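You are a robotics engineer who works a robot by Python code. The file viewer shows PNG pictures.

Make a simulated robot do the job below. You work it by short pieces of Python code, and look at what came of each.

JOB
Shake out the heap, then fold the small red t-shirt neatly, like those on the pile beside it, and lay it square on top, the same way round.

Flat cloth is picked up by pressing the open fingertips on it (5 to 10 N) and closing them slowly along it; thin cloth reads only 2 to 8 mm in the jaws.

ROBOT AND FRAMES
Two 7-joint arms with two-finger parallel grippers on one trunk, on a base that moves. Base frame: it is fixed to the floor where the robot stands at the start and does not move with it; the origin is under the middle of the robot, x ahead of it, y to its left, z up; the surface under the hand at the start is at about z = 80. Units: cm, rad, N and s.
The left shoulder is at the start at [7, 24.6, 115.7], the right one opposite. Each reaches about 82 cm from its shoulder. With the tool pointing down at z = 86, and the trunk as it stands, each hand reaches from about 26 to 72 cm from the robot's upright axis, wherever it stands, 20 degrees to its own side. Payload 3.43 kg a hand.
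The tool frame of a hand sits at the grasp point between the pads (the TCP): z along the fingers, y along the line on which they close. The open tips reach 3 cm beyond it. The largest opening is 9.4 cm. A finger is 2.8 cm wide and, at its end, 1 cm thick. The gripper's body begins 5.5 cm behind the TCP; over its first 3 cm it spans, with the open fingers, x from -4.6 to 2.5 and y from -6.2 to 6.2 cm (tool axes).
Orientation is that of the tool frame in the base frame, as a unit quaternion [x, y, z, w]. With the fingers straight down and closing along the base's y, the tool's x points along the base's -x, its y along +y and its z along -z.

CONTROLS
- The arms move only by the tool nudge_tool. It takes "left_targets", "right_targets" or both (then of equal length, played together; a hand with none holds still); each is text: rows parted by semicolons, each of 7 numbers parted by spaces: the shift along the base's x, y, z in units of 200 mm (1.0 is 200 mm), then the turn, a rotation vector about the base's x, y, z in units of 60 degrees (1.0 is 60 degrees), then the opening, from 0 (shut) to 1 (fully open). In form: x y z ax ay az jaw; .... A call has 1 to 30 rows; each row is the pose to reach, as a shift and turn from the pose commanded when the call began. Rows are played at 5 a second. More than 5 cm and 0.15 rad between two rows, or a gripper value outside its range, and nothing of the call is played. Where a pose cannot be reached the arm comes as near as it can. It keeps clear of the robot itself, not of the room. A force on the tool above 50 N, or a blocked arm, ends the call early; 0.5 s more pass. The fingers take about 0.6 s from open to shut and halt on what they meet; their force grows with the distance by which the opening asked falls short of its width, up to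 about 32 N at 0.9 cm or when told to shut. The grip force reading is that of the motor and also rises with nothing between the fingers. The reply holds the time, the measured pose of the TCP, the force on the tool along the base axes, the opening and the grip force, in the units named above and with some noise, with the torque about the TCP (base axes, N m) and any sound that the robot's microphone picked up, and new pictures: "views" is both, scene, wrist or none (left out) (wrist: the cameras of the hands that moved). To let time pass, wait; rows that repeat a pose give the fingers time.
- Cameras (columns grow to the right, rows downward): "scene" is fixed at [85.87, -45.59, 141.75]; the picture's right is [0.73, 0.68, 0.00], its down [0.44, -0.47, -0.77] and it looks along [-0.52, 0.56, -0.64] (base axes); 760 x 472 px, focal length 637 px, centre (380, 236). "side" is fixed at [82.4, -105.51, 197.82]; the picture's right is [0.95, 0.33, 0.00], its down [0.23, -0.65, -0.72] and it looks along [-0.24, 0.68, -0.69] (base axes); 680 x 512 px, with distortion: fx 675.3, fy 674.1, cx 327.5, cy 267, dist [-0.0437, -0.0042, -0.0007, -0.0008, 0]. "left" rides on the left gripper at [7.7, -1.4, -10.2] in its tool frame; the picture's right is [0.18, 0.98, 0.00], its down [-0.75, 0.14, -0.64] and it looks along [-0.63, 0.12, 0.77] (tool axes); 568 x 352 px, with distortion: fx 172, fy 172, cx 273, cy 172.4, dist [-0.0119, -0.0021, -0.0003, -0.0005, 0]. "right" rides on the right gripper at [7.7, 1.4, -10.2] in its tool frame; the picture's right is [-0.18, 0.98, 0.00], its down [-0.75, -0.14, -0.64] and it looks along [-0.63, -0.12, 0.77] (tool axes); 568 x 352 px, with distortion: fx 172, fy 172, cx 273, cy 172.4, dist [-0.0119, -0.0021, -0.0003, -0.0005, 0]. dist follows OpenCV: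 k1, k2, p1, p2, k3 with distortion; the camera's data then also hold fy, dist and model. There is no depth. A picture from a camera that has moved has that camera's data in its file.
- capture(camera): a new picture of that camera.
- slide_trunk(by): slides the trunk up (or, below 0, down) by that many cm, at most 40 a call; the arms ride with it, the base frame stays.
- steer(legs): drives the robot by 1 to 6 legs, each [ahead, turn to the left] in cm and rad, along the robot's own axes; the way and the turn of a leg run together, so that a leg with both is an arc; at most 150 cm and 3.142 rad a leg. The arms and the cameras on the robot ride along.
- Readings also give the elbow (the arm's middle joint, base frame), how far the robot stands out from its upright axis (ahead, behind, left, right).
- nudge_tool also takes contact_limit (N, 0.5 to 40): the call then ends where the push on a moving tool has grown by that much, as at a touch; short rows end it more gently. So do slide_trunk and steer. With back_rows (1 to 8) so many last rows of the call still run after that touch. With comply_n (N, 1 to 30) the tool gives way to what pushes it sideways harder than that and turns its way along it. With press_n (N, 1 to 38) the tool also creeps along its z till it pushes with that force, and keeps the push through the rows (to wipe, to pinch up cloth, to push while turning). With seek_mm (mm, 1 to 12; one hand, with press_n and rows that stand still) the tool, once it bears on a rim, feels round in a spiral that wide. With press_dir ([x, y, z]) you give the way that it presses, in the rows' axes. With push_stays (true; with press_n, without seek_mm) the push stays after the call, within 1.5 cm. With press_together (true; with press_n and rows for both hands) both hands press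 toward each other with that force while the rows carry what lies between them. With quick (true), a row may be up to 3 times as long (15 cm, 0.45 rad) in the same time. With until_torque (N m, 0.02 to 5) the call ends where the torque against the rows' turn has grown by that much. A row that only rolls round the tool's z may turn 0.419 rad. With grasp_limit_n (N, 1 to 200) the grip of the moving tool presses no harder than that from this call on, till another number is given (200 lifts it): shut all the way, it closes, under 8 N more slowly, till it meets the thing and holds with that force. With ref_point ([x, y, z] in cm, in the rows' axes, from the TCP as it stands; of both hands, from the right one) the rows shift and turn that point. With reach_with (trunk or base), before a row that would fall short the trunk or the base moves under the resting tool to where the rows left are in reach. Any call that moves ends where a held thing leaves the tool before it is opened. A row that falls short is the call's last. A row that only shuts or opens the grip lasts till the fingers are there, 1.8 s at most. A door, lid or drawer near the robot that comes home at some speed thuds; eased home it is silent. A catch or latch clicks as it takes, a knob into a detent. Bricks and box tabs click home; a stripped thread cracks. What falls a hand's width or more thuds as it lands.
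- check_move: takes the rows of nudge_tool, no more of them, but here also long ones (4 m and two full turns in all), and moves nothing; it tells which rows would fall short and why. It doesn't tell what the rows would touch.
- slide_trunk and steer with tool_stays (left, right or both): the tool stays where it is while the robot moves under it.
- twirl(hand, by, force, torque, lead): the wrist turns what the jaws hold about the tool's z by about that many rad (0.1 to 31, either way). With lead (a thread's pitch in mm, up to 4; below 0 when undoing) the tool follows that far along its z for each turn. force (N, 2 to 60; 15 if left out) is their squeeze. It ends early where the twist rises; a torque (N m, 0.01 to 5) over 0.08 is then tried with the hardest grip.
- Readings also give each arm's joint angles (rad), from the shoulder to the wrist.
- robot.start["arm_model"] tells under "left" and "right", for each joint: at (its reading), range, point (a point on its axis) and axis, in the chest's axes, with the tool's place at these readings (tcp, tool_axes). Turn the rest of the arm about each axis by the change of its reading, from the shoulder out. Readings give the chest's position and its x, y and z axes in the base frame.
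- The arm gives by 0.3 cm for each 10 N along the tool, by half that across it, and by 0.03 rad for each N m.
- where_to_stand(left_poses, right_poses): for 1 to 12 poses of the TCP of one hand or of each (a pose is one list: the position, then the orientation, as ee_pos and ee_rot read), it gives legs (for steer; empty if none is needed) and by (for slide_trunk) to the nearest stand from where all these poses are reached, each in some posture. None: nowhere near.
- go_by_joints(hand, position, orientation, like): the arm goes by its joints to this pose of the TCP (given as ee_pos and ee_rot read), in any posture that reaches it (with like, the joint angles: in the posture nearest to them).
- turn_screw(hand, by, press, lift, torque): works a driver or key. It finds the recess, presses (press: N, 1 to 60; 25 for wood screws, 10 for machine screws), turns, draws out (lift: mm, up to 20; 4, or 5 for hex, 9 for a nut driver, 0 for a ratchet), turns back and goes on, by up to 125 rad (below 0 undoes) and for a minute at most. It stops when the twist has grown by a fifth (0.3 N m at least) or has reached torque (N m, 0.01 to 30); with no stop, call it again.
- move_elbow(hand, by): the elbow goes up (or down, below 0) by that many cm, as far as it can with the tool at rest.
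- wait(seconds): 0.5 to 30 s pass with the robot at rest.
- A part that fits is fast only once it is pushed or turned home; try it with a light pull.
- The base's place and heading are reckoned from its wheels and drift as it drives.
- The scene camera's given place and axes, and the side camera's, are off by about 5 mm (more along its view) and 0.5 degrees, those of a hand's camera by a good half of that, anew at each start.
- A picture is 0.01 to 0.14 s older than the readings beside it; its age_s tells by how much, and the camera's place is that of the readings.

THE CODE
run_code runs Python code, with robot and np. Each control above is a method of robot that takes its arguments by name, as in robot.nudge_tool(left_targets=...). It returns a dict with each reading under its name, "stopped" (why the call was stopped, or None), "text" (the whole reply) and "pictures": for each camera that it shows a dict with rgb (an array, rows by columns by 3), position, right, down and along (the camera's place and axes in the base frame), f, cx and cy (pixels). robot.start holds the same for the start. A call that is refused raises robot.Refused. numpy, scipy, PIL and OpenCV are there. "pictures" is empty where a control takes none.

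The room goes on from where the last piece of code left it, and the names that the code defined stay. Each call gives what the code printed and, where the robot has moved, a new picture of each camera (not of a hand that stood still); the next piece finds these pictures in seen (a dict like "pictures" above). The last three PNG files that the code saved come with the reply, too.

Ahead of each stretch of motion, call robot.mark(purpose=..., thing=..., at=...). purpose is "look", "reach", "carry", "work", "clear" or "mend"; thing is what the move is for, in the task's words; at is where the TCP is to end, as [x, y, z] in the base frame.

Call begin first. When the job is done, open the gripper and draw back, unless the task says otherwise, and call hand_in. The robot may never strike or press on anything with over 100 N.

Request:
begin()

```text
The code runs in /workdir/runs/start0.
time: 0.0
left_ee_pos: [55.68, 18.6, 112.38]
left_ee_rot: [0.0, 1.0, 0.0, 0.0]
left_force: [0.0, 0.0, 0.0]
left_torque: [0.0, 0.0, 0.0]
left_gripper_width: 9.4
left_gripper_force: 0.2
left_joint angles: [2.604, 0.129, 0.311, 1.408, 0.154, -1.491, 0.731]
left_elbow: [24.2, 27.4, 139.1]
right_ee_pos: [36.98, -20.74, 108.06]
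right_ee_rot: [-0.001, 1.0, 0.0, -0.001]
right_force: [0.0, 0.0, 0.0]
right_torque: [0.0, 0.0, 0.0]
right_gripper_width: 9.4
right_gripper_force: 0.3
right_joint angles: [2.627, 1.0, 0.84, 2.258, -0.511, -1.73, 1.55]
right_elbow: [17.3, -47.8, 130.0]
trunk travel left (down, up): [-73.7, 10.3]
robot x, y, heading: [0.29, -0.29, -0.003]
stands out: [62.0, 27.0, 34.0, 55.0]
chest position: [0.02, -0.02, 115.74]
chest axes: [[1.0, 0.0, -0.0002], [0.0, 1.0, 0.0001], [0.0002, -0.0001, 1.0]]
at 0 s; pictures: scene, right, left, side
```

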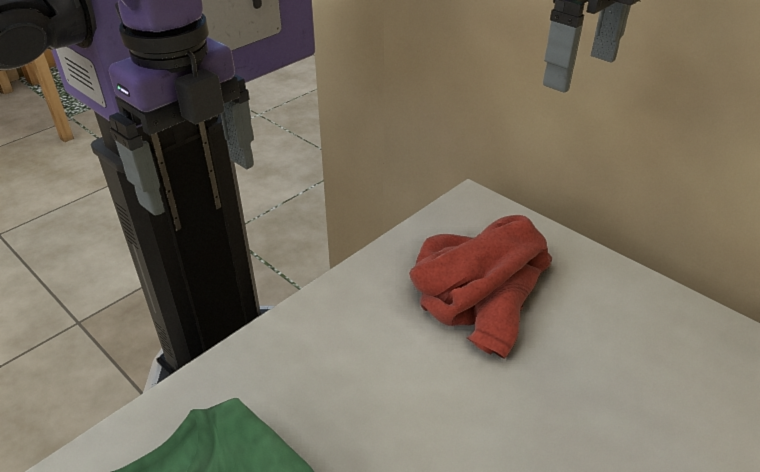

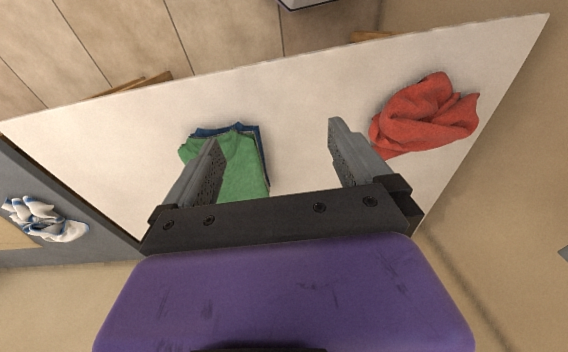

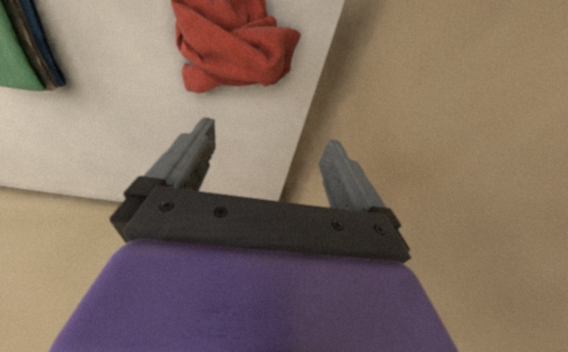

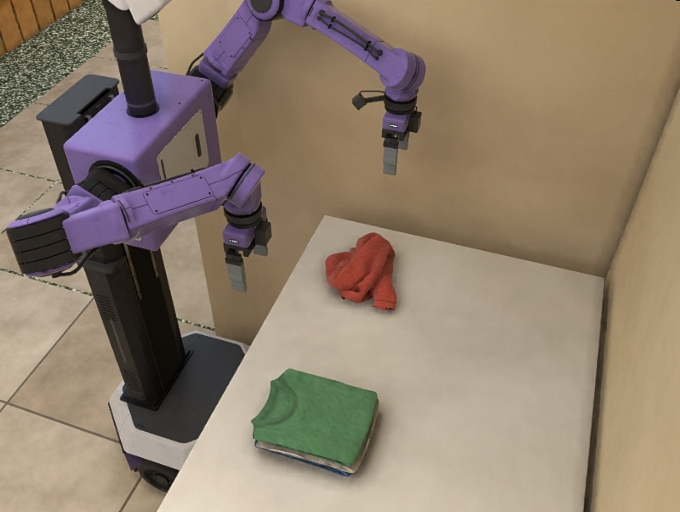

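```python
import numpy as np, cv2, os
from PIL import Image
print(robot.start.keys())
P=robot.start['pictures']
for k,v in P.items():
    print(k,{a:(b if a!='rgb' else b.shape) for a,b in v.items()})
print(robot.start['arm_model'])
def up(p,name,box=None,s=3):
    im=Image.fromarray(p['rgb'] if isinstance(p,dict) else p)
    if box: im=im.crop(box)
    im=im.resize((int(im.width*s),int(im.height*s)),Image.LANCZOS); im.save(name)
up(P['side'],'a.png',(200,340,420,500),5)
up(P['scene'],'b.png',(380,180,600,380),5)
up(P['side'],'c.png',(290,200,430,330),7)
print(os.getcwd())
```

```text
dict_keys(['stopped', 'text', 'time', 'left_ee_pos', 'left_ee_rot', 'left_force', 'left_torque', 'left_gripper_width', 'left_gripper_force', 'left_joint angles', 'left_elbow', 'right_ee_pos', 'right_ee_rot', 'right_force', 'right_torque', 'right_gripper_width', 'right_gripper_force', 'right_joint angles', 'right_elbow', 'trunk travel left (down, up)', 'robot x, y, heading', 'stands out', 'chest position', 'chest axes', 'pictures', 'arm_model'])
scene {'position': array([ 85.87, -45.59, 141.75]), 'right': array([0.7312, 0.6822, 0.    ]), 'down': array([ 0.4386, -0.4701, -0.766 ]), 'along': array([-0.5225,  0.5601, -0.6429]), 'f': 637.2, 'cx': 380.0, 'cy': 236.0, 'age_s': 0.061, 'rgb': (472, 760, 3)}
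right {'position': array([ 29.29, -19.38, 118.22]), 'right': array([0.1833, 0.9831, 0.0014]), 'down': array([ 0.7547, -0.1416,  0.6406]), 'along': array([ 0.6299, -0.1163, -0.7679]), 'f': 172.0, 'cx': 273.0, 'cy': 172.4, 'fy': 172.0, 'dist': array([-0.0119, -0.0021, -0.0003, -0.0005,  0.    ]), 'model': 'radial', 'age_s': 0.025, 'rgb': (352, 568, 3)}
left {'position': array([ 48.  ,  17.08, 122.58]), 'right': array([-0.1842,  0.9829,  0.0011]), 'down': array([0.7541, 0.1406, 0.6415]), 'along': array([ 0.6303,  0.119 , -0.7672]), 'f': 172.0, 'cx': 273.0, 'cy': 172.4, 'fy': 172.0, 'dist': array([-0.0119, -0.0021, -0.0003, -0.0005,  0.    ]), 'model': 'radial', 'age_s': 0.027, 'rgb': (352, 568, 3)}
side {'position': array([  82.4 , -105.51,  197.82]), 'right': array([0.9453, 0.3262, 0.    ]), 'down': array([ 0.225, -0.652, -0.724]), 'along': array([-0.2362,  0.6844, -0.6898]), 'f': 675.3, 'cx': 327.5, 'cy': 267.0, 'fy': 674.1, 'dist': array([-0.0437, -0.0042, -0.0007, -0.0008,  0.    ]), 'model': 'radial', 'age_s': 0.075, 'rgb': (512, 680, 3)}
{'left': {'at': [2.60438, 0.12846, 0.31137, 1.40918, 0.15376, -1.49051, 0.73094], 'range': [[-1.15192, 2.96706], [-0.40143, 2.56563], [-2.56563, 2.56563], [0.03491, 2.51327], [-2.86234, 2.86234], [-2.86234, 2.86234], [-3.00197, 3.00197]], 'point': [[6.98, 17.72, 0.01], [6.98, 24.64, 0.0], [11.39, 25.76, 7.41], [24.16, 27.46, 23.33], [34.97, 24.99, 22.72], [55.64, 18.64, 15.67], [55.64, 18.63, 10.17]], 'axis': [[0.0, -1.0, 0.0001], [-0.8592, 0.0001, 0.5116], [-0.5074, -0.1282, -0.8521], [0.2008, 0.944, -0.2616], [-0.9087, 0.2792, 0.3102], [-0.5778, -0.6449, 0.5003], [-0.0001, 0.0002, 1.0]], 'slides': [False, False, False, False, False, False, False], 'tcp': [55.64, 18.63, -3.33], 'tool_axes': [[-1.0, -0.0005, -0.0001], [-0.0005, 1.0, -0.0002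], [0.0001, -0.0002, -1.0]]}, 'right': {'at': [2.62637, 1.0006, 0.83915, 2.25846, -0.51051, -1.7298, 1.54898], 'range': [[-1.15192, 2.96706], [-0.40143, 2.56563], [-2.56563, 2.56563], [0.03491, 2.51327], [-2.86234, 2.86234], [-2.86234, 2.86234], [-3.00197, 3.00197]], 'point': [[6.98, -17.69, 0.01], [6.98, -24.61, 0.01], [9.29, -31.92, 4.09], [17.32, -47.79, 14.26], [25.15, -39.93, 14.33], [36.96, -20.71, 11.35], [36.95, -20.71, 5.85]], 'axis': [[0.0, -1.0, 0.0001], [0.8703, -0.0001, -0.4926], [0.2659, -0.8418, 0.4698], [-0.3706, 0.3607, 0.8559], [0.5189, 0.8447, -0.1313], [0.8655, -0.0173, -0.5007], [-0.0006, 0.0005, -1.0]], 'slides': [False, False, False, False, False, False, False], 'tcp': [36.95, -20.71, -7.65], 'tool_axes': [[-1.0, -0.0015, 0.0006], [-0.0015, 1.0, 0.0005], [-0.0006, 0.0005, -1.0]]}}
/workdir/runs/start0
at 0 s; pictures: a.png, b.png, c.png
```

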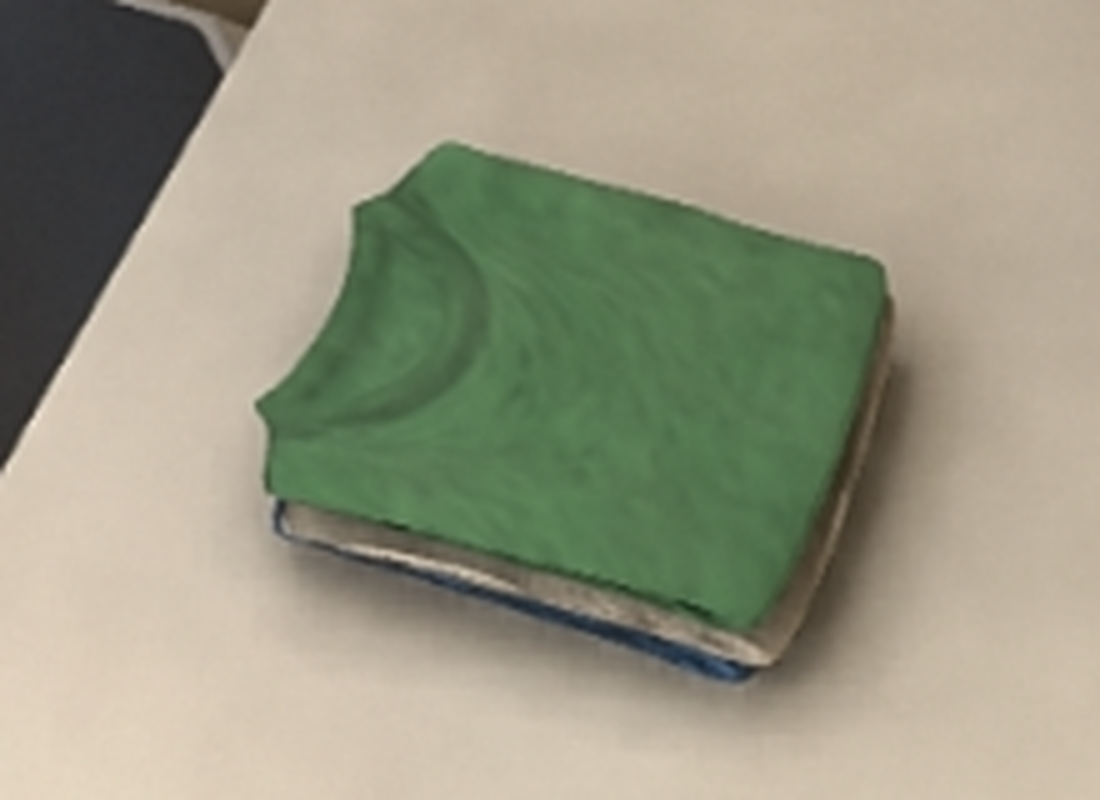

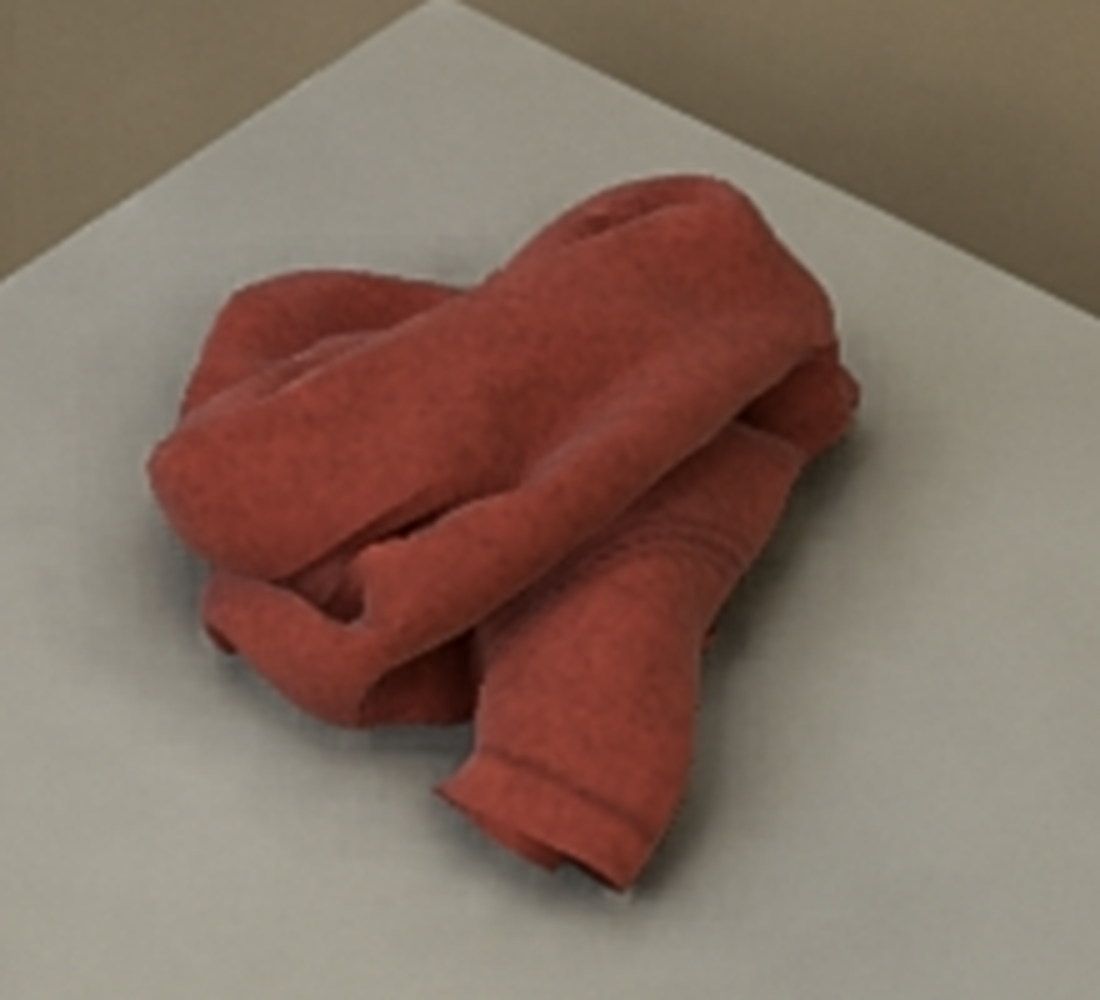

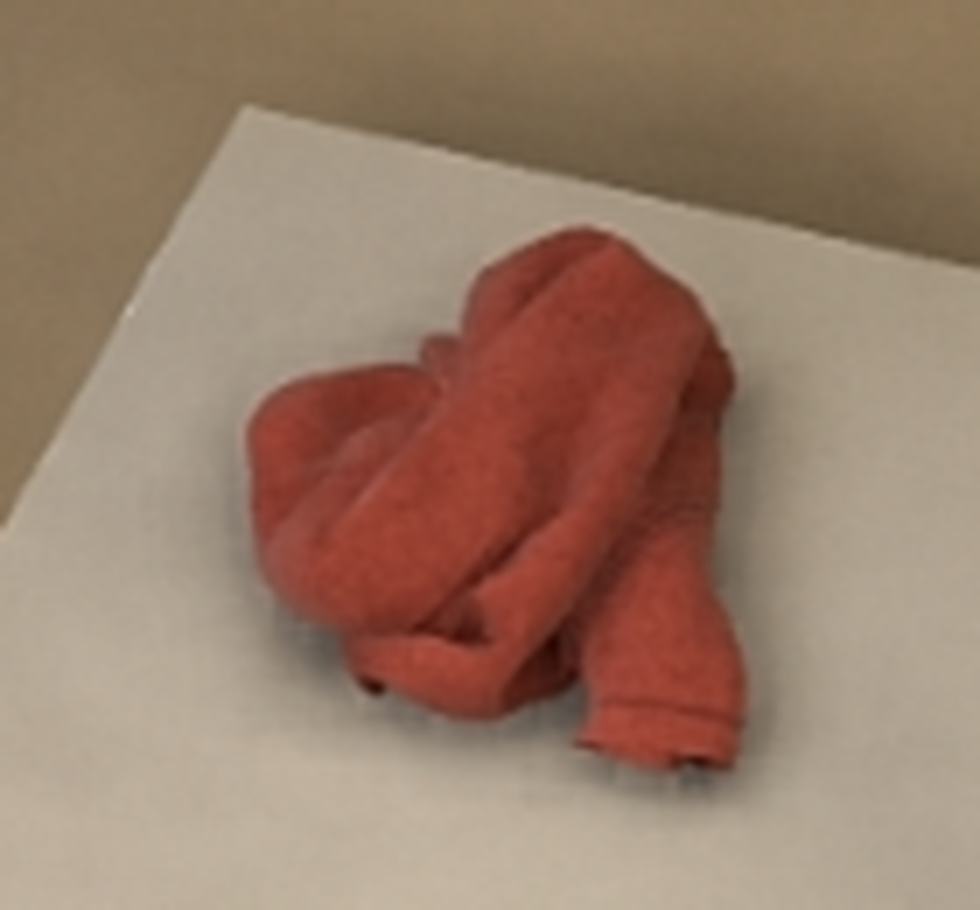

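```python
from scipy.spatial.transform import Rotation as Rot
def Kd(p):
    K=np.array([[p['f'],0,p['cx']],[0,p.get('fy',p['f']),p['cy']],[0,0,1.]])
    d=np.array(p.get('dist',np.zeros(5)),float)
    return K,d
def RM(p): return np.array([p['right'],p['down'],p['along']],float)
def proj(p,X):
    X=np.atleast_2d(np.array(X,float)); K,d=Kd(p)
    c=(X-p['position'])@RM(p).T
    x=c[:,0]/c[:,2]; y=c[:,1]/c[:,2]; r2=x*x+y*y
    k1,k2,p1,p2,k3=d
    f=1+k1*r2+k2*r2**2+k3*r2**3
    xd=x*f+2*p1*x*y+p2*(r2+2*x*x); yd=y*f+p1*(r2+2*y*y)+2*p2*x*y
    u=np.stack([K[0,0]*xd+K[0,2],K[1,1]*yd+K[1,2]],1)
    u[(c[:,2]<=0)|(r2>7)]=-1e4
    return u
def ray(p,uv):
    K,d=Kd(p)
    n=cv2.undistortPoints(np.array([[uv]],float),K,d)[0,0]
    v=RM(p).T@np.array([n[0],n[1],1.]); return v/np.linalg.norm(v)
def onz(p,uv,z=80):
    v=ray(p,uv); o=np.array(p['position'],float); return o+v*(z-o[2])/v[2]
def tri(*obs):
    A=np.zeros((3,3));b=np.zeros(3);L=[]
    for p,uv in obs:
        v=ray(p,uv);M=np.eye(3)-np.outer(v,v);A+=M;b+=M@p['position'];L.append((M,p['position']))
    X=np.linalg.solve(A,b)
    return X.round(2),[round(float(np.linalg.norm(M@(X-o))),2) for M,o in L]
def topdown(p,z=80,xr=(20,100),yr=(-60,40),s=10,name=None,grid=10):
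    # picture: up = +x, left = +y
    xs=np.arange(xr[1],xr[0],-1/s); ys=np.arange(yr[1],yr[0],-1/s)
    XX,YY=np.meshgrid(xs,ys,indexing='ij')
    u=proj(p,np.stack([XX.ravel(),YY.ravel(),np.full(XX.size,z)],1)).astype(np.float32)
    im=cv2.remap(p['rgb'],u[:,0].reshape(XX.shape),u[:,1].reshape(XX.shape),cv2.INTER_CUBIC)
    im=np.ascontiguousarray(im)
    if grid:
        ov=im.copy()
        for x in np.arange(np.ceil(xr[0]/grid)*grid,xr[1]+.1,grid):
            r=int(round((xr[1]-x)*s)); cv2.line(ov,(0,r),(im.shape[1],r),(0,255,255),1); cv2.putText(im,'%g'%x,(2,r-2),0,.45,(255,255,0),1);cv2.putText(ov,'%g'%x,(2,r-2),0,.45,(255,255,0),1)
        for y in np.arange(np.ceil(yr[0]/grid)*grid,yr[1]+.1,grid):
            c=int(round((yr[1]-y)*s)); cv2.line(ov,(c,0),(c,im.shape[0]),(0,255,255),1); cv2.putText(im,'%g'%y,(c+2,12),0,.45,(255,255,0),1);cv2.putText(ov,'%g'%y,(c+2,12),0,.45,(255,255,0),1)
        im=cv2.addWeighted(im,.7,ov,.3,0)
    if name: Image.fromarray(im).save(name)
    return im
print(tri((P['scene'],(468,179)),(P['side'],(325,215))))
print('green corner',tri((P['scene'],(238,397)),(P['side'],(289.5,368.3))))
print('green collar',tri((P['scene'],(192,409)),(P['side'],(271,381.5))))
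print('sleeve',tri((P['scene'],(380+625/5,180+888/5)),(P['side'],(290+735/7,200+768/7))))
print('sleeve2',tri((P['scene'],(380+437/5,180+790/5)),(P['side'],(290+577/7,200+742/7))))
topdown(P['side'],80,(10,110),(-80,40),9,'a.png')
topdown(P['right'],80,(10,110),(-80,40),9,'b.png')
topdown(P['left'],80,(10,110),(-80,40),9,'c.png');
```

```text
(array([33.28, 34.24, 76.46]), [0.43, 0.43])
green corner (array([ 46.6 , -25.72,  85.1 ]), [0.36, 0.36])
green collar (array([ 44.12, -29.89,  84.81]), [0.31, 0.31])
sleeve (array([62.16,  2.74, 79.32]), [0.48, 0.48])
sleeve2 (array([56.67,  2.37, 79.03]), [0.51, 0.51])
at 0 s; pictures: a.png, b.png, c.png
```

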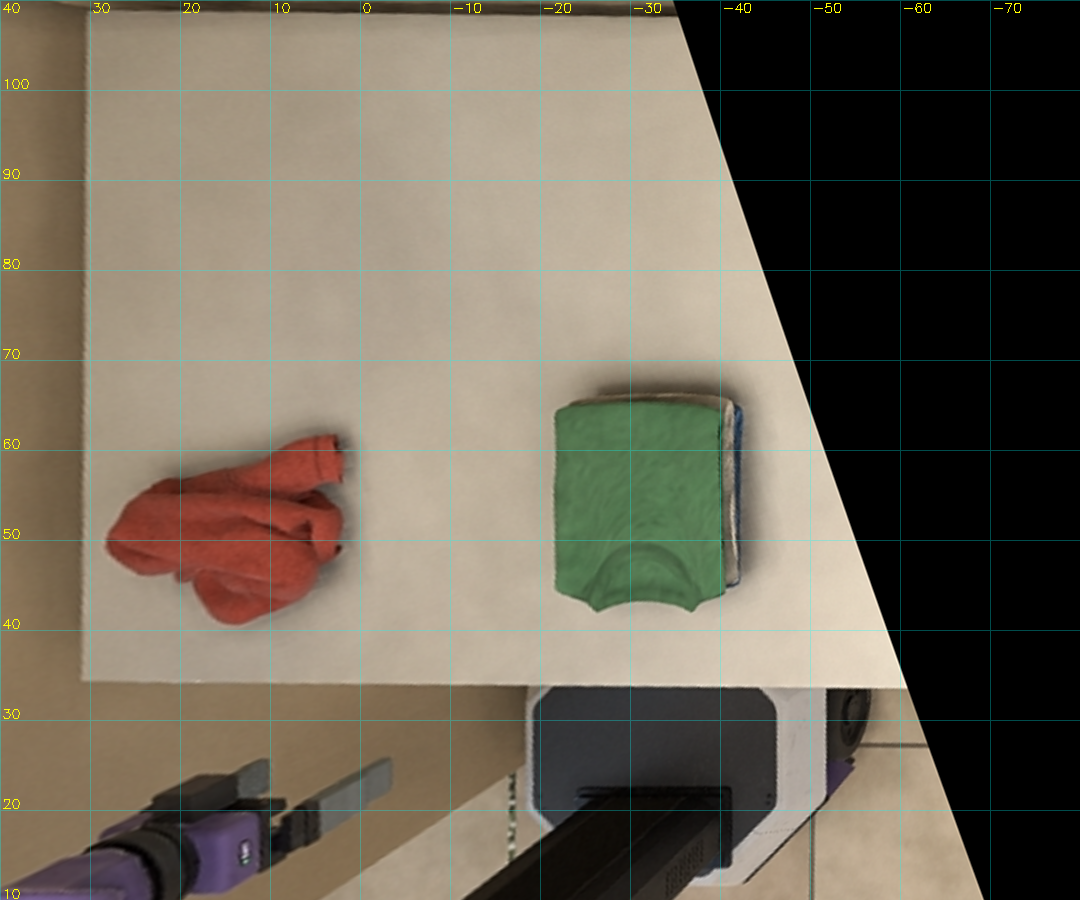

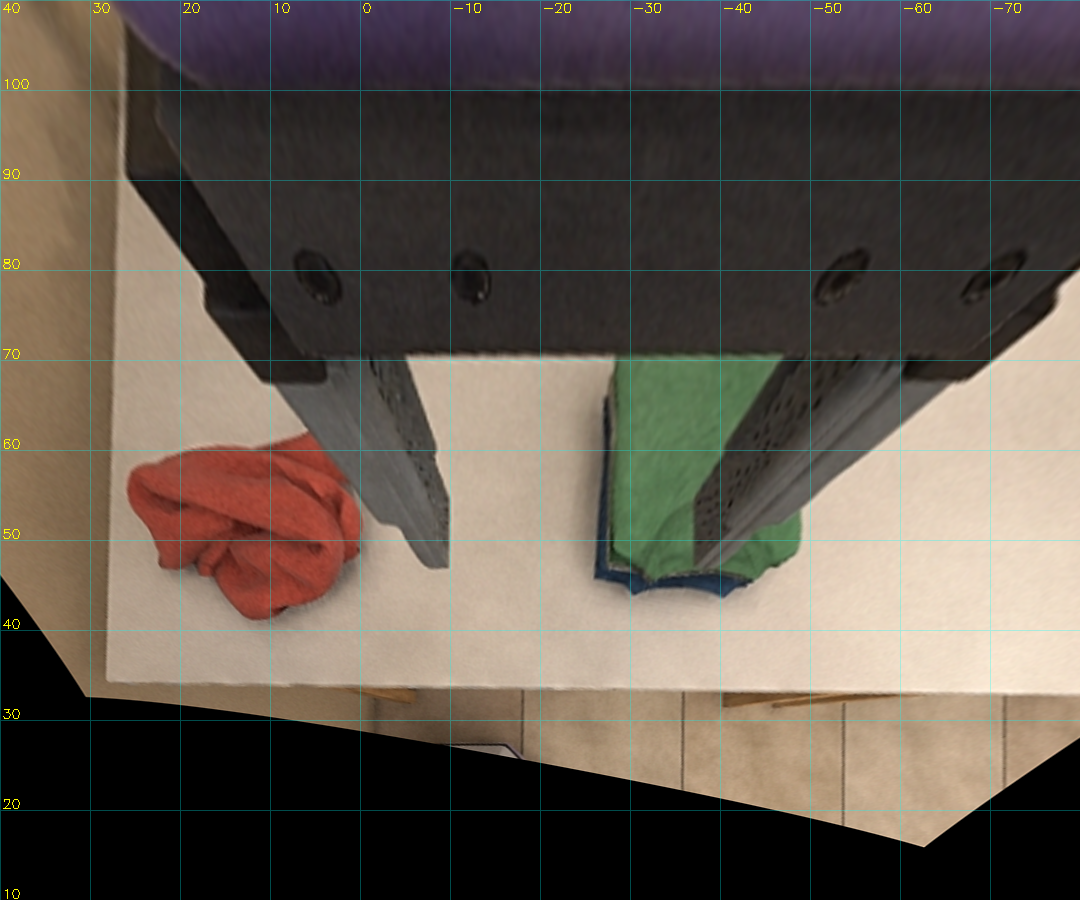

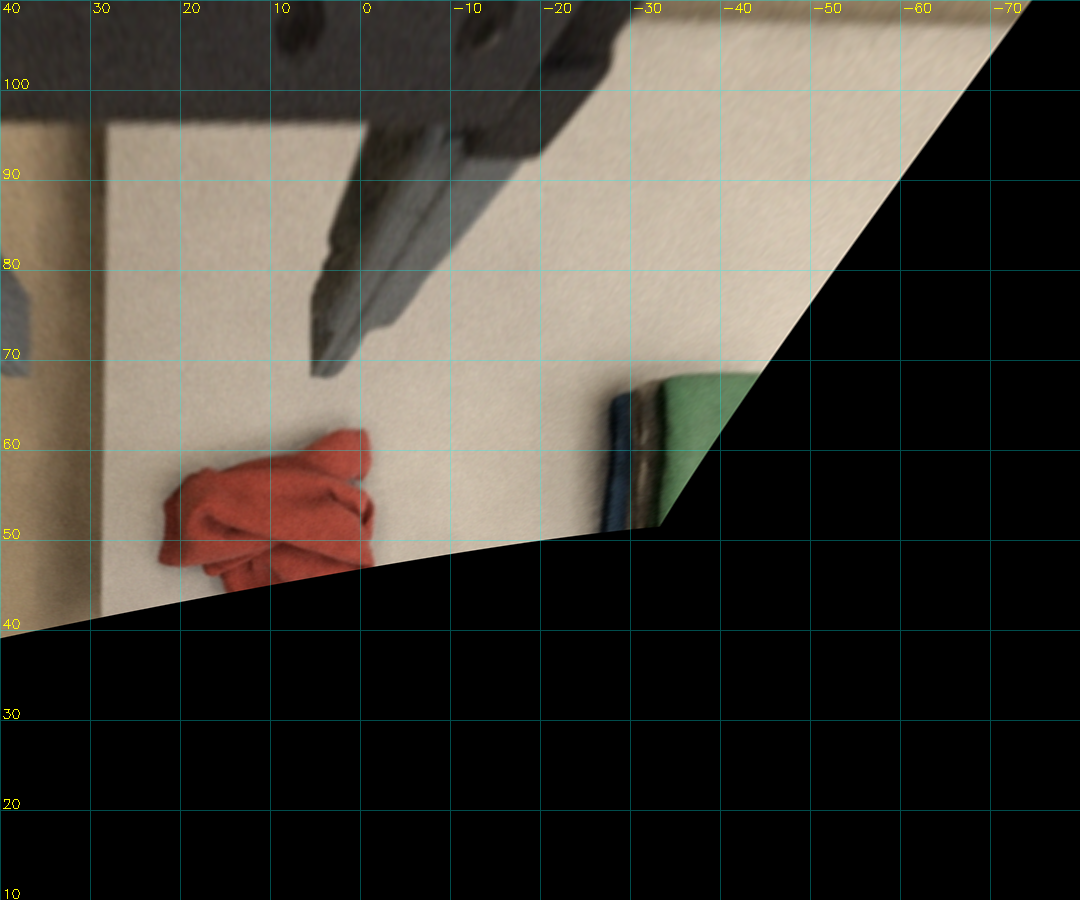

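```python
def cap(c,n=1):
    r=[robot.capture(camera=c)['pictures'][c] for _ in range(n)]
    p=dict(r[-1]); p['rgb']=np.mean([q['rgb'].astype(float) for q in r],0).round().astype(np.uint8); return p
A0={c:cap(c,4) for c in ['scene','side','left','right']}
def crop(p,box,s,marks=(),step=10):
    im=np.array(Image.fromarray(p['rgb']).crop(box).resize((int((box[2]-box[0])*s),int((box[3]-box[1])*s)),Image.BICUBIC))
    for u in range((box[0]//step+1)*step,box[2],step):
        x=int((u-box[0]+.5)*s); cv2.line(im,(x,0),(x,6),(255,255,0),1); cv2.putText(im,str(u),(x-12,18),0,.35,(255,255,0),1)
    for v in range((box[1]//step+1)*step,box[3],step):
        y=int((v-box[1]+.5)*s); cv2.line(im,(0,y),(6,y),(255,255,0),1); cv2.putText(im,str(v),(8,y+4),0,.35,(255,255,0),1)
    for m in marks:
        cv2.circle(im,(int((m[0]-box[0]+.5)*s),int((m[1]-box[1]+.5)*s)),3,(0,255,255),-1)
    return im
def hcat(L,name=None):
    H=max(a.shape[0] for a in L); im=np.hstack([np.pad(a,((0,H-a.shape[0]),(0,4),(0,0))) for a in L])
    if name: Image.fromarray(im).save(name)
    return im
def tips(r,h):
    R=Rot.from_quat(r[h+'_ee_rot']).as_matrix(); p=np.array(r[h+'_ee_pos']); w=r[h+'_gripper_width']/2
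    return np.array([p+R@np.array([x,s*(w+d),3]) for s in(-1,1) for d in (0,1) for x in(-1.,1.)])
S=robot.start
hcat([crop(A0['scene'],(530,20,640,110),6,proj(A0['scene'],tips(S,'left'))),crop(A0['scene'],(110,110,270,230),4.5,proj(A0['scene'],tips(S,'right')))],'a.png')
hcat([crop(A0['side'],(365,120,425,190),9,proj(A0['side'],tips(S,'left'))),crop(A0['side'],(210,240,280,305),9,proj(A0['side'],tips(S,'right')))],'b.png')
topdown(A0['scene'],80,(10,110),(-80,40),9,'c.png');
print('wall foot',onz(P['side'],(215,337),0),onz(P['side'],(247,345),0))
for z in (80,100,120): print(onz(P['side'],(606,274),z))
print('wall edge', [onz(P['scene'],(322,130),z) for z in (70,80,90)])
```

```text
wall foot [-1.33897582e+01  3.98332232e+01 -2.84217094e-14] [-0.16784274 40.2127081   0.        ]
[109.33655902  31.86001992  80.        ]
[104.76406555   8.54139491 100.        ]
[100.19157209 -14.77723009 120.        ]
wall edge [array([-6.27790814, 34.6135188 , 70.        ]), array([ 6.56500589, 23.43532802, 80.        ]), array([19.40791991, 12.25713725, 90.        ])]
at 0 s; pictures: a.png, b.png, c.png
```

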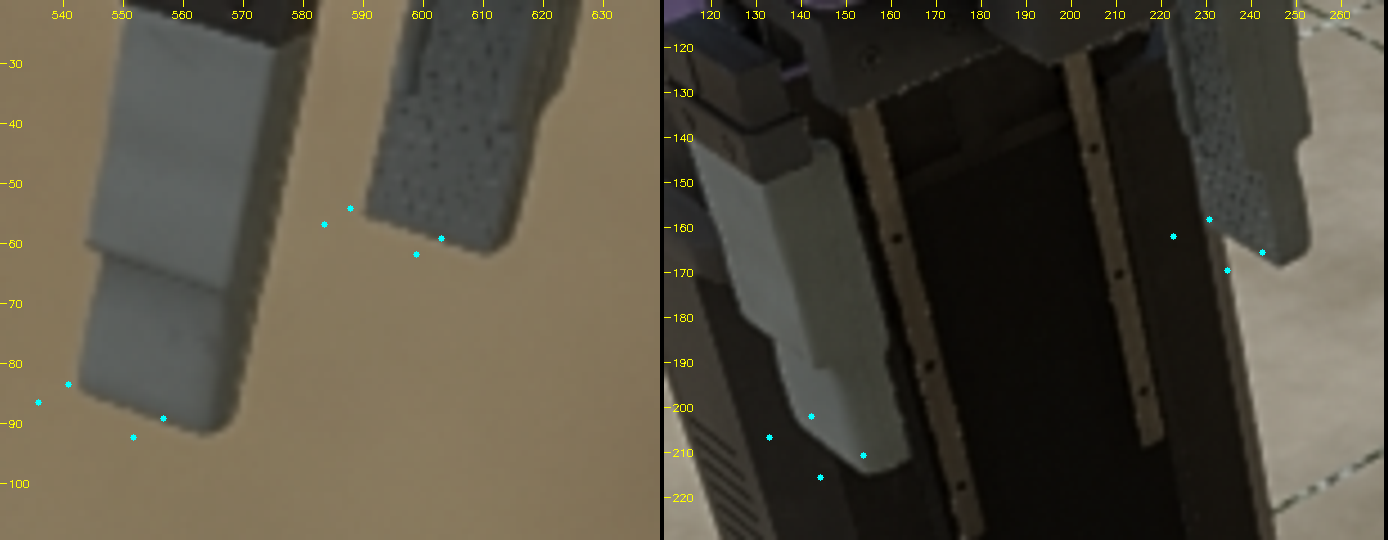

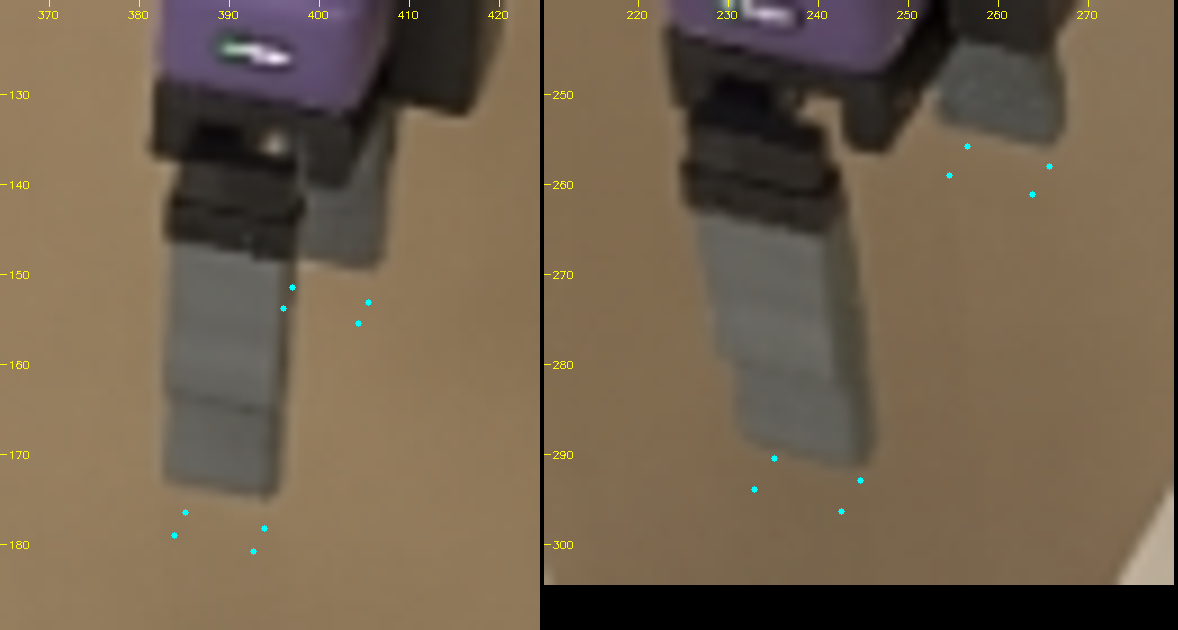

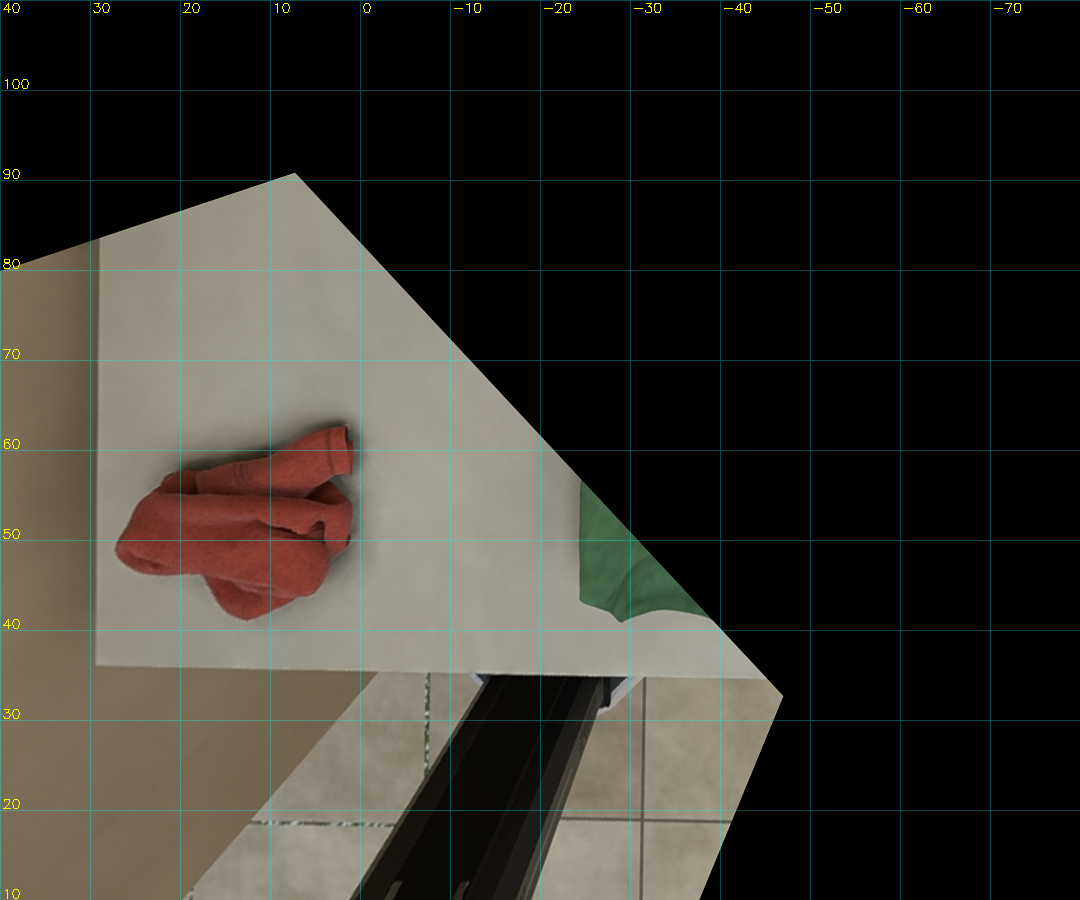

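```python
hcat([crop(A0['right'],(165,110,285,210),6),crop(A0['right'],(500,0,568,50),8)],'a.png')
hcat([crop(A0['scene'],(170,385,330,472),5),crop(A0['scene'],(445,165,495,200),8)],'b.png')
hcat([crop(A0['side'],(240,355,390,485),6),crop(A0['side'],(305,200,345,235),8)],'c.png');
try:
    r=robot.check_move(left_targets="0 -0.5 -1.2 0 0 0 1")
    print(r)
except Exception as e: print(e)
```

```text
{'stopped': None, 'text': 'every row is in reach', 'every row is in reach': '', 'pictures': {}}
at 0 s; pictures: scene, side, a.png, b.png, c.png
```

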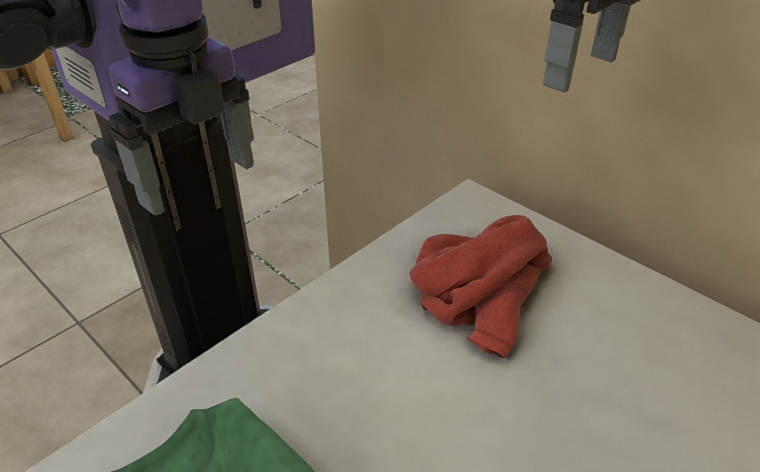

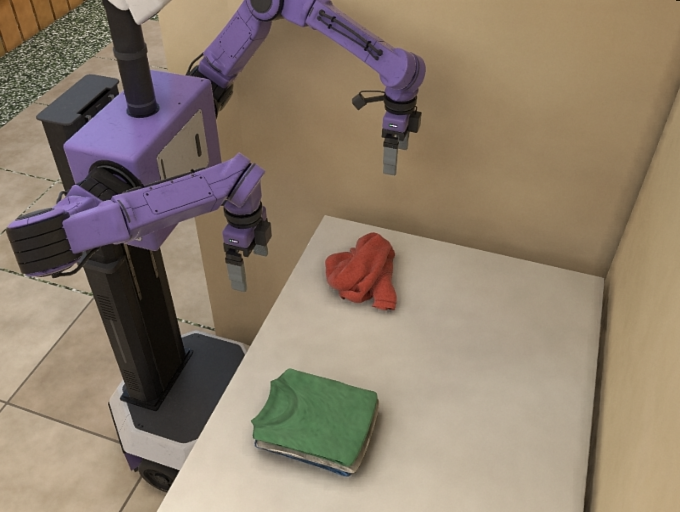

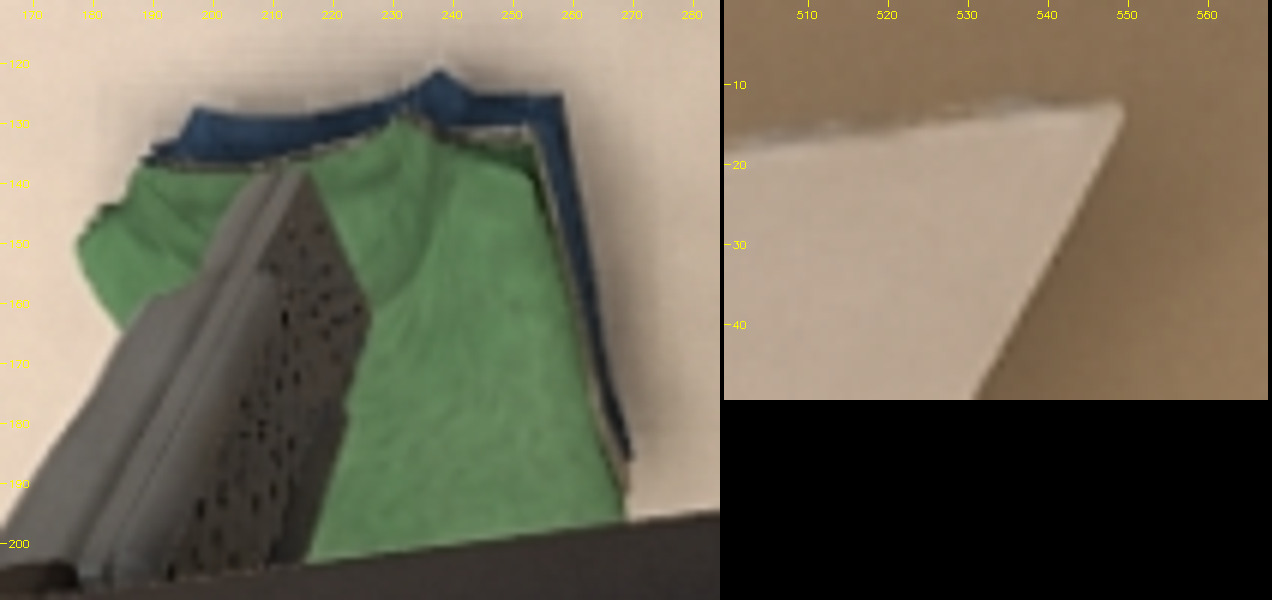

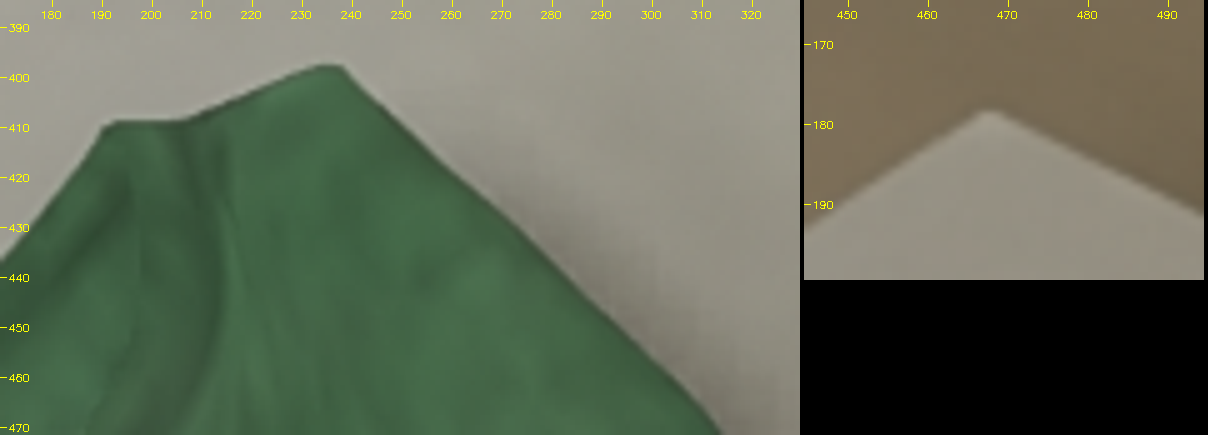

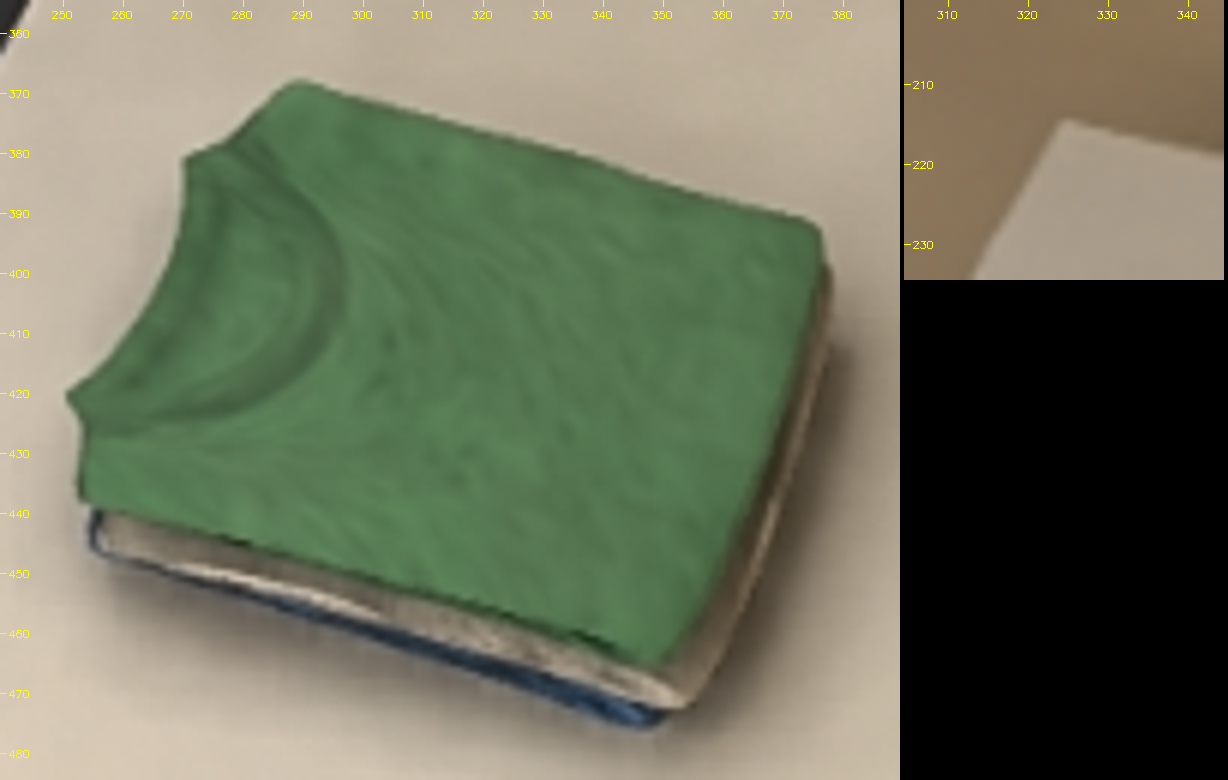

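```python
from scipy.optimize import least_squares
def applyc(p,c):
    q=dict(p); R=RM(p); R2=Rot.from_rotvec(c[:3]).as_matrix()@R
    q['position']=np.array(p['position'])+R.T@c[3:6]; q['right'],q['down'],q['along']=R2; return q
Lp=np.array(S['left_ee_pos']);Rp=np.array(S['right_ee_pos'])
known=[('scene',A0['scene'],Lp+[0,-5.7,-3],(553.3,88.3)),('scene',A0['scene'],Lp+[0,4.7,-3],(601,58.8)),
('scene',A0['scene'],Rp+[0,-5.7,-3],(146.5,209.3)),('scene',A0['scene'],Rp+[0,4.7,-3],(239,164)),
('side',A0['side'],Lp+[0,-5.7,-3],(388.9,174.1)),('side',A0['side'],Lp+[0,4.7,-3],(400.7,148.6)),
('side',A0['side'],Rp+[0,-5.7,-3],(238,290.1)),('side',A0['side'],Rp+[0,4.7,-3],(259.6,254.6))]
ties=[[('scene',A0['scene'],(467.6,177.8)),('side',A0['side'],(324.3,214.2)),('right',A0['right'],(550,12))],
[('scene',A0['scene'],(191,409)),('side',A0['side'],(270.3,381)),('right',A0['right'],(231.5,129))],
[('scene',A0['scene'],(236.5,397)),('side',A0['side'],(288.5,367.5)),('right',A0['right'],(253,138.5))],
[('side',A0['side'],(250.5,420.5)),('right',A0['right'],(187.5,137))],
[('side',A0['side'],(252.7,438)),('right',A0['right'],(177.3,150))]]
cams=['scene','side','left','right']
def edgepts(p,a,b,n=12,w=5):
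    g=cv2.GaussianBlur(p['rgb'].astype(np.float32),(0,0),.8); a=np.array(a,float);b=np.array(b,float)
    d=(b-a)/np.linalg.norm(b-a); nn=np.array([-d[1],d[0]]); out=[]
    for t in np.linspace(0,1,n):
        c=a+(b-a)*t; s=np.arange(-w,w+.01,.25); pts=(c+s[:,None]*nn).astype(np.float32)
        v=cv2.remap(g,pts[None,:,0],pts[None,:,1],cv2.INTER_LINEAR)[0]
        gr=np.linalg.norm(v[4:]-v[:-4],axis=1); i=gr.argmax(); out.append(c+s[i+2]*nn)
    return np.array(out)
E={'near':[('scene',A0['scene'],edgepts(A0['scene'],(450,190),(20,472-2),12,6)),('side',A0['side'],edgepts(A0['side'],(318,226),(162,505),12,5)),('right',A0['right'],edgepts(A0['right'],(530,13),(20,117),14,6))],
'left':[('scene',A0['scene'],edgepts(A0['scene'],(480,184),(750,317),10,5)),('side',A0['side'],edgepts(A0['side'],(340,218),(595,275),10,5)),('right',A0['right'],edgepts(A0['right'],(540,32),(435,208),8,5)),('left',A0['left'],edgepts(A0['left'],(343,8),(283,190),8,5))]}
def solve():
    def res(x):
        C={c:x[6*i:6*i+6] for i,c in enumerate(cams)}; r=[]
        for c in cams:
            k=1 if c in('scene','side') else .55
            r+=list(C[c][:3]/(.007*k))+list(C[c][3:]/(np.array([.4,.4,.8])*k))
        for c,p,X,uv in known: r+=list((proj(applyc(p,C[c]),X)[0]-uv)/.7)
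        zt,x0,y0,th=x[24:28]; r.append((zt-80)/.5)
        ex=np.array([np.cos(th),np.sin(th)]);ey=np.array([-np.sin(th),np.cos(th)])
        for k,L in E.items():
            for c,p,U in L:
                q=applyc(p,C[c])
                for u in U: r.append((onz(q,u,zt)[:2]-[x0,y0])@(ex if k=='near' else ey)/.3)
        for j,t in enumerate(ties):
            X=x[28+3*j:31+3*j] if j else np.array([x0,y0,zt])
            for c,p,uv in t: r+=list((proj(applyc(p,C[c]),X)[0]-uv)/1.)
        return np.array(r)
    x=np.r_[np.zeros(24),80,34,28.5,0,np.concatenate([tri(*[(p,u) for c,p,u in t])[0] for t in ties])]
    s=least_squares(res,x,loss='soft_l1'); return s
s=solve(); x=s.x
CC={c:x[6*i:6*i+6] for i,c in enumerate(cams)}
for c in cams: print(c,np.degrees(CC[c][:3]).round(2),CC[c][3:].round(2))
print(x[24:28].round(3),x[31:].reshape(-1,3).round(2),np.abs(s.fun).max(),s.fun[24:40].round(1))
def fix(p,c): return applyc(p,CC[c])
_cap=cap
def cap(c,n=1): return fix(_cap(c,n),c)
B0={c:fix(A0[c],c) for c in cams}
print('wall foot',onz(B0['side'],(215,337),0),onz(B0['side'],(247,345),0))
zp=x[33]
for uv in [(288.5,367.5),(376.5,391.5),(349,466.5),(252.7,438),(270.3,381),(250.5,420.5),(297,401)]: print(onz(B0['side'],uv,zp).round(1))
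hcat([topdown(B0['side'],zp,(35,75),(-55,-15),14,grid=5),topdown(B0['right'],zp,(35,75),(-55,-15),14,grid=5)],'a.png')
hcat([topdown(B0[c],81,(35,70),(-5,30),12,grid=5) for c in ('side','scene','left')],'b.png');
```

```text
scene [-0.21  0.5   0.12] [-0.31  0.34  0.26]
side [ 0.39  0.12 -0.23] [0.15 0.18 0.36]
left [ 0.03 -0.1  -0.02] [ 0.11  0.03 -0.03]
right [ 0.33 -0.14 -0.06] [ 0.01  0.27 -0.11]
[ 7.9598e+01  3.4702e+01  2.9197e+01 -1.2000e-02] [[ 43.96 -30.84  84.92]
 [ 46.58 -26.86  85.52]
 [ 43.96 -40.87  84.91]
 [ 46.22 -44.53  85.41]] 2.457523068581793 [ 0.2 -0.   0.  -0.6  1.1 -0.  -2.5  0.7 -0.1 -0.2 -0.  -0.1  0.3 -0.
  0.1  0.4]
wall foot [-12.8432649   37.62784466   0.        ] [3.02278985e-01 3.79678078e+01 2.84217094e-14]
[ 46.3 -26.4  84.9]
[ 65.3 -26.4  84.9]
[ 65.1 -44.1  84.9]
[ 45.9 -44.3  84.9]
[ 44.  -30.8  84.9]
[ 44.  -40.9  84.9]
[ 50.9 -33.7  84.9]
at 0 s; pictures: a.png, b.png
```

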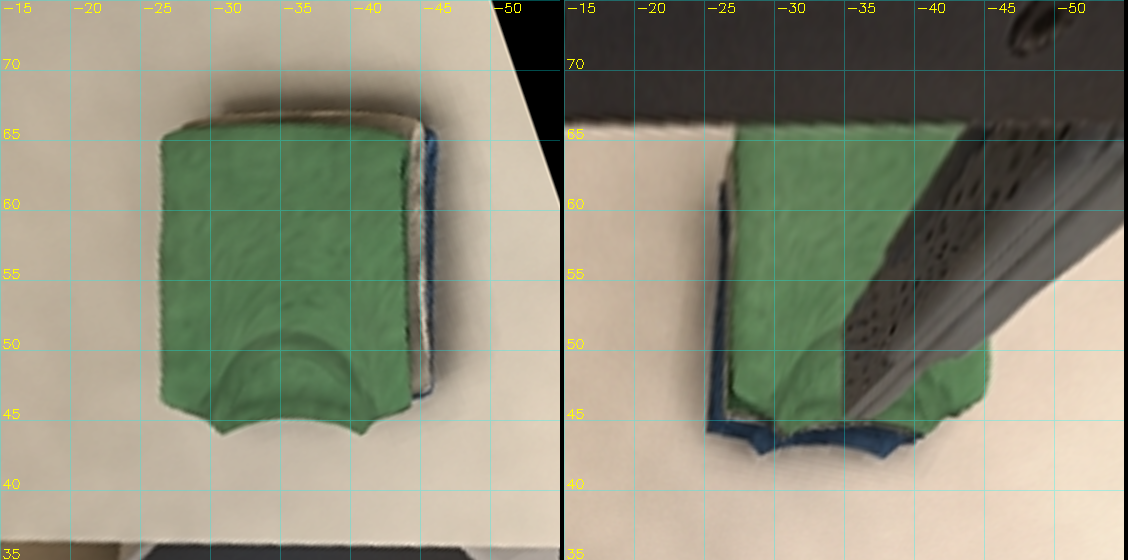

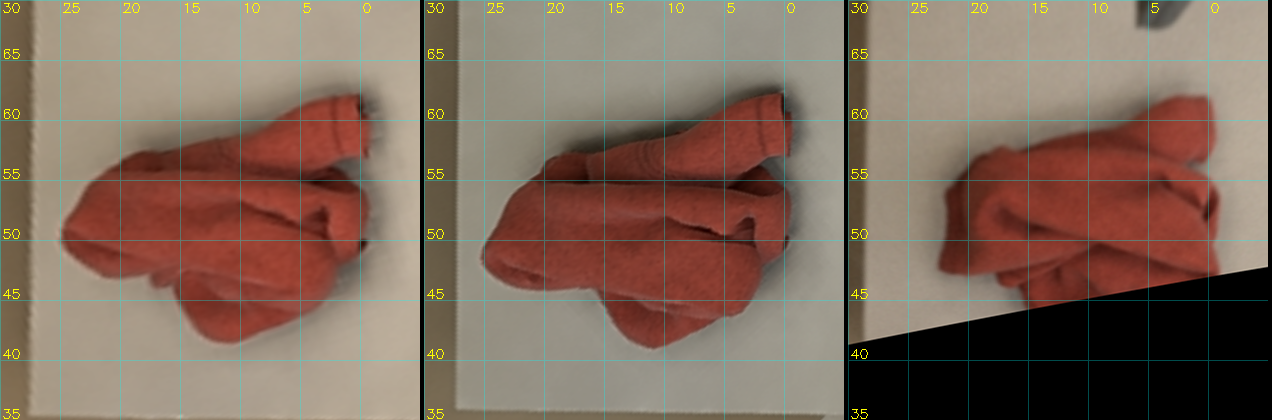

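```python
hcat([crop(B0['side'],(80,300,270,510),4,proj(B0['side'],[[0,-22,0],[0,-25,0],[0,-22,8],[0,0,28],[25,0,28]]),20),crop(B0['right'],(60,0,420,130),2,step=20)],'a.png')
for z in (22,26,30):
    print(z,[onz(B0['side'],u,z)[:2].round(0) for u in [(108,403),(111,397),(130,436),(178,443),(248,346),(190,333),(180,336)]])
print('base front in right cam',[onz(B0['right'],u,26)[:2].round(0) for u in [(292,9),(330,1),(279,1)]])
print('legs',[onz(B0['right'],u,0)[:2].round(0) for u in [(352,33),(352,42),(170,71),(142,76)]])
```

```text
22 [array([-22., -13.]), array([-22., -11.]), array([ -9., -22.]), array([  5., -19.]), array([10., 22.]), array([-11.,  21.]), array([-14.,  18.])]
26 [array([-20., -16.]), array([-20., -13.]), array([ -7., -24.]), array([  7., -21.]), array([12., 19.]), array([-9., 18.]), array([-11.,  15.])]
30 [array([-17., -18.]), array([-18., -16.]), array([ -5., -25.]), array([  9., -23.]), array([13., 16.]), array([-7., 15.]), array([-9., 13.])]
base front in right cam [array([ 25., -11.]), array([25.,  4.]), array([ 22., -15.])]
legs [array([39., 23.]), array([43., 23.]), array([ 37., -84.]), array([  37., -102.])]
at 0 s; pictures: a.png
```

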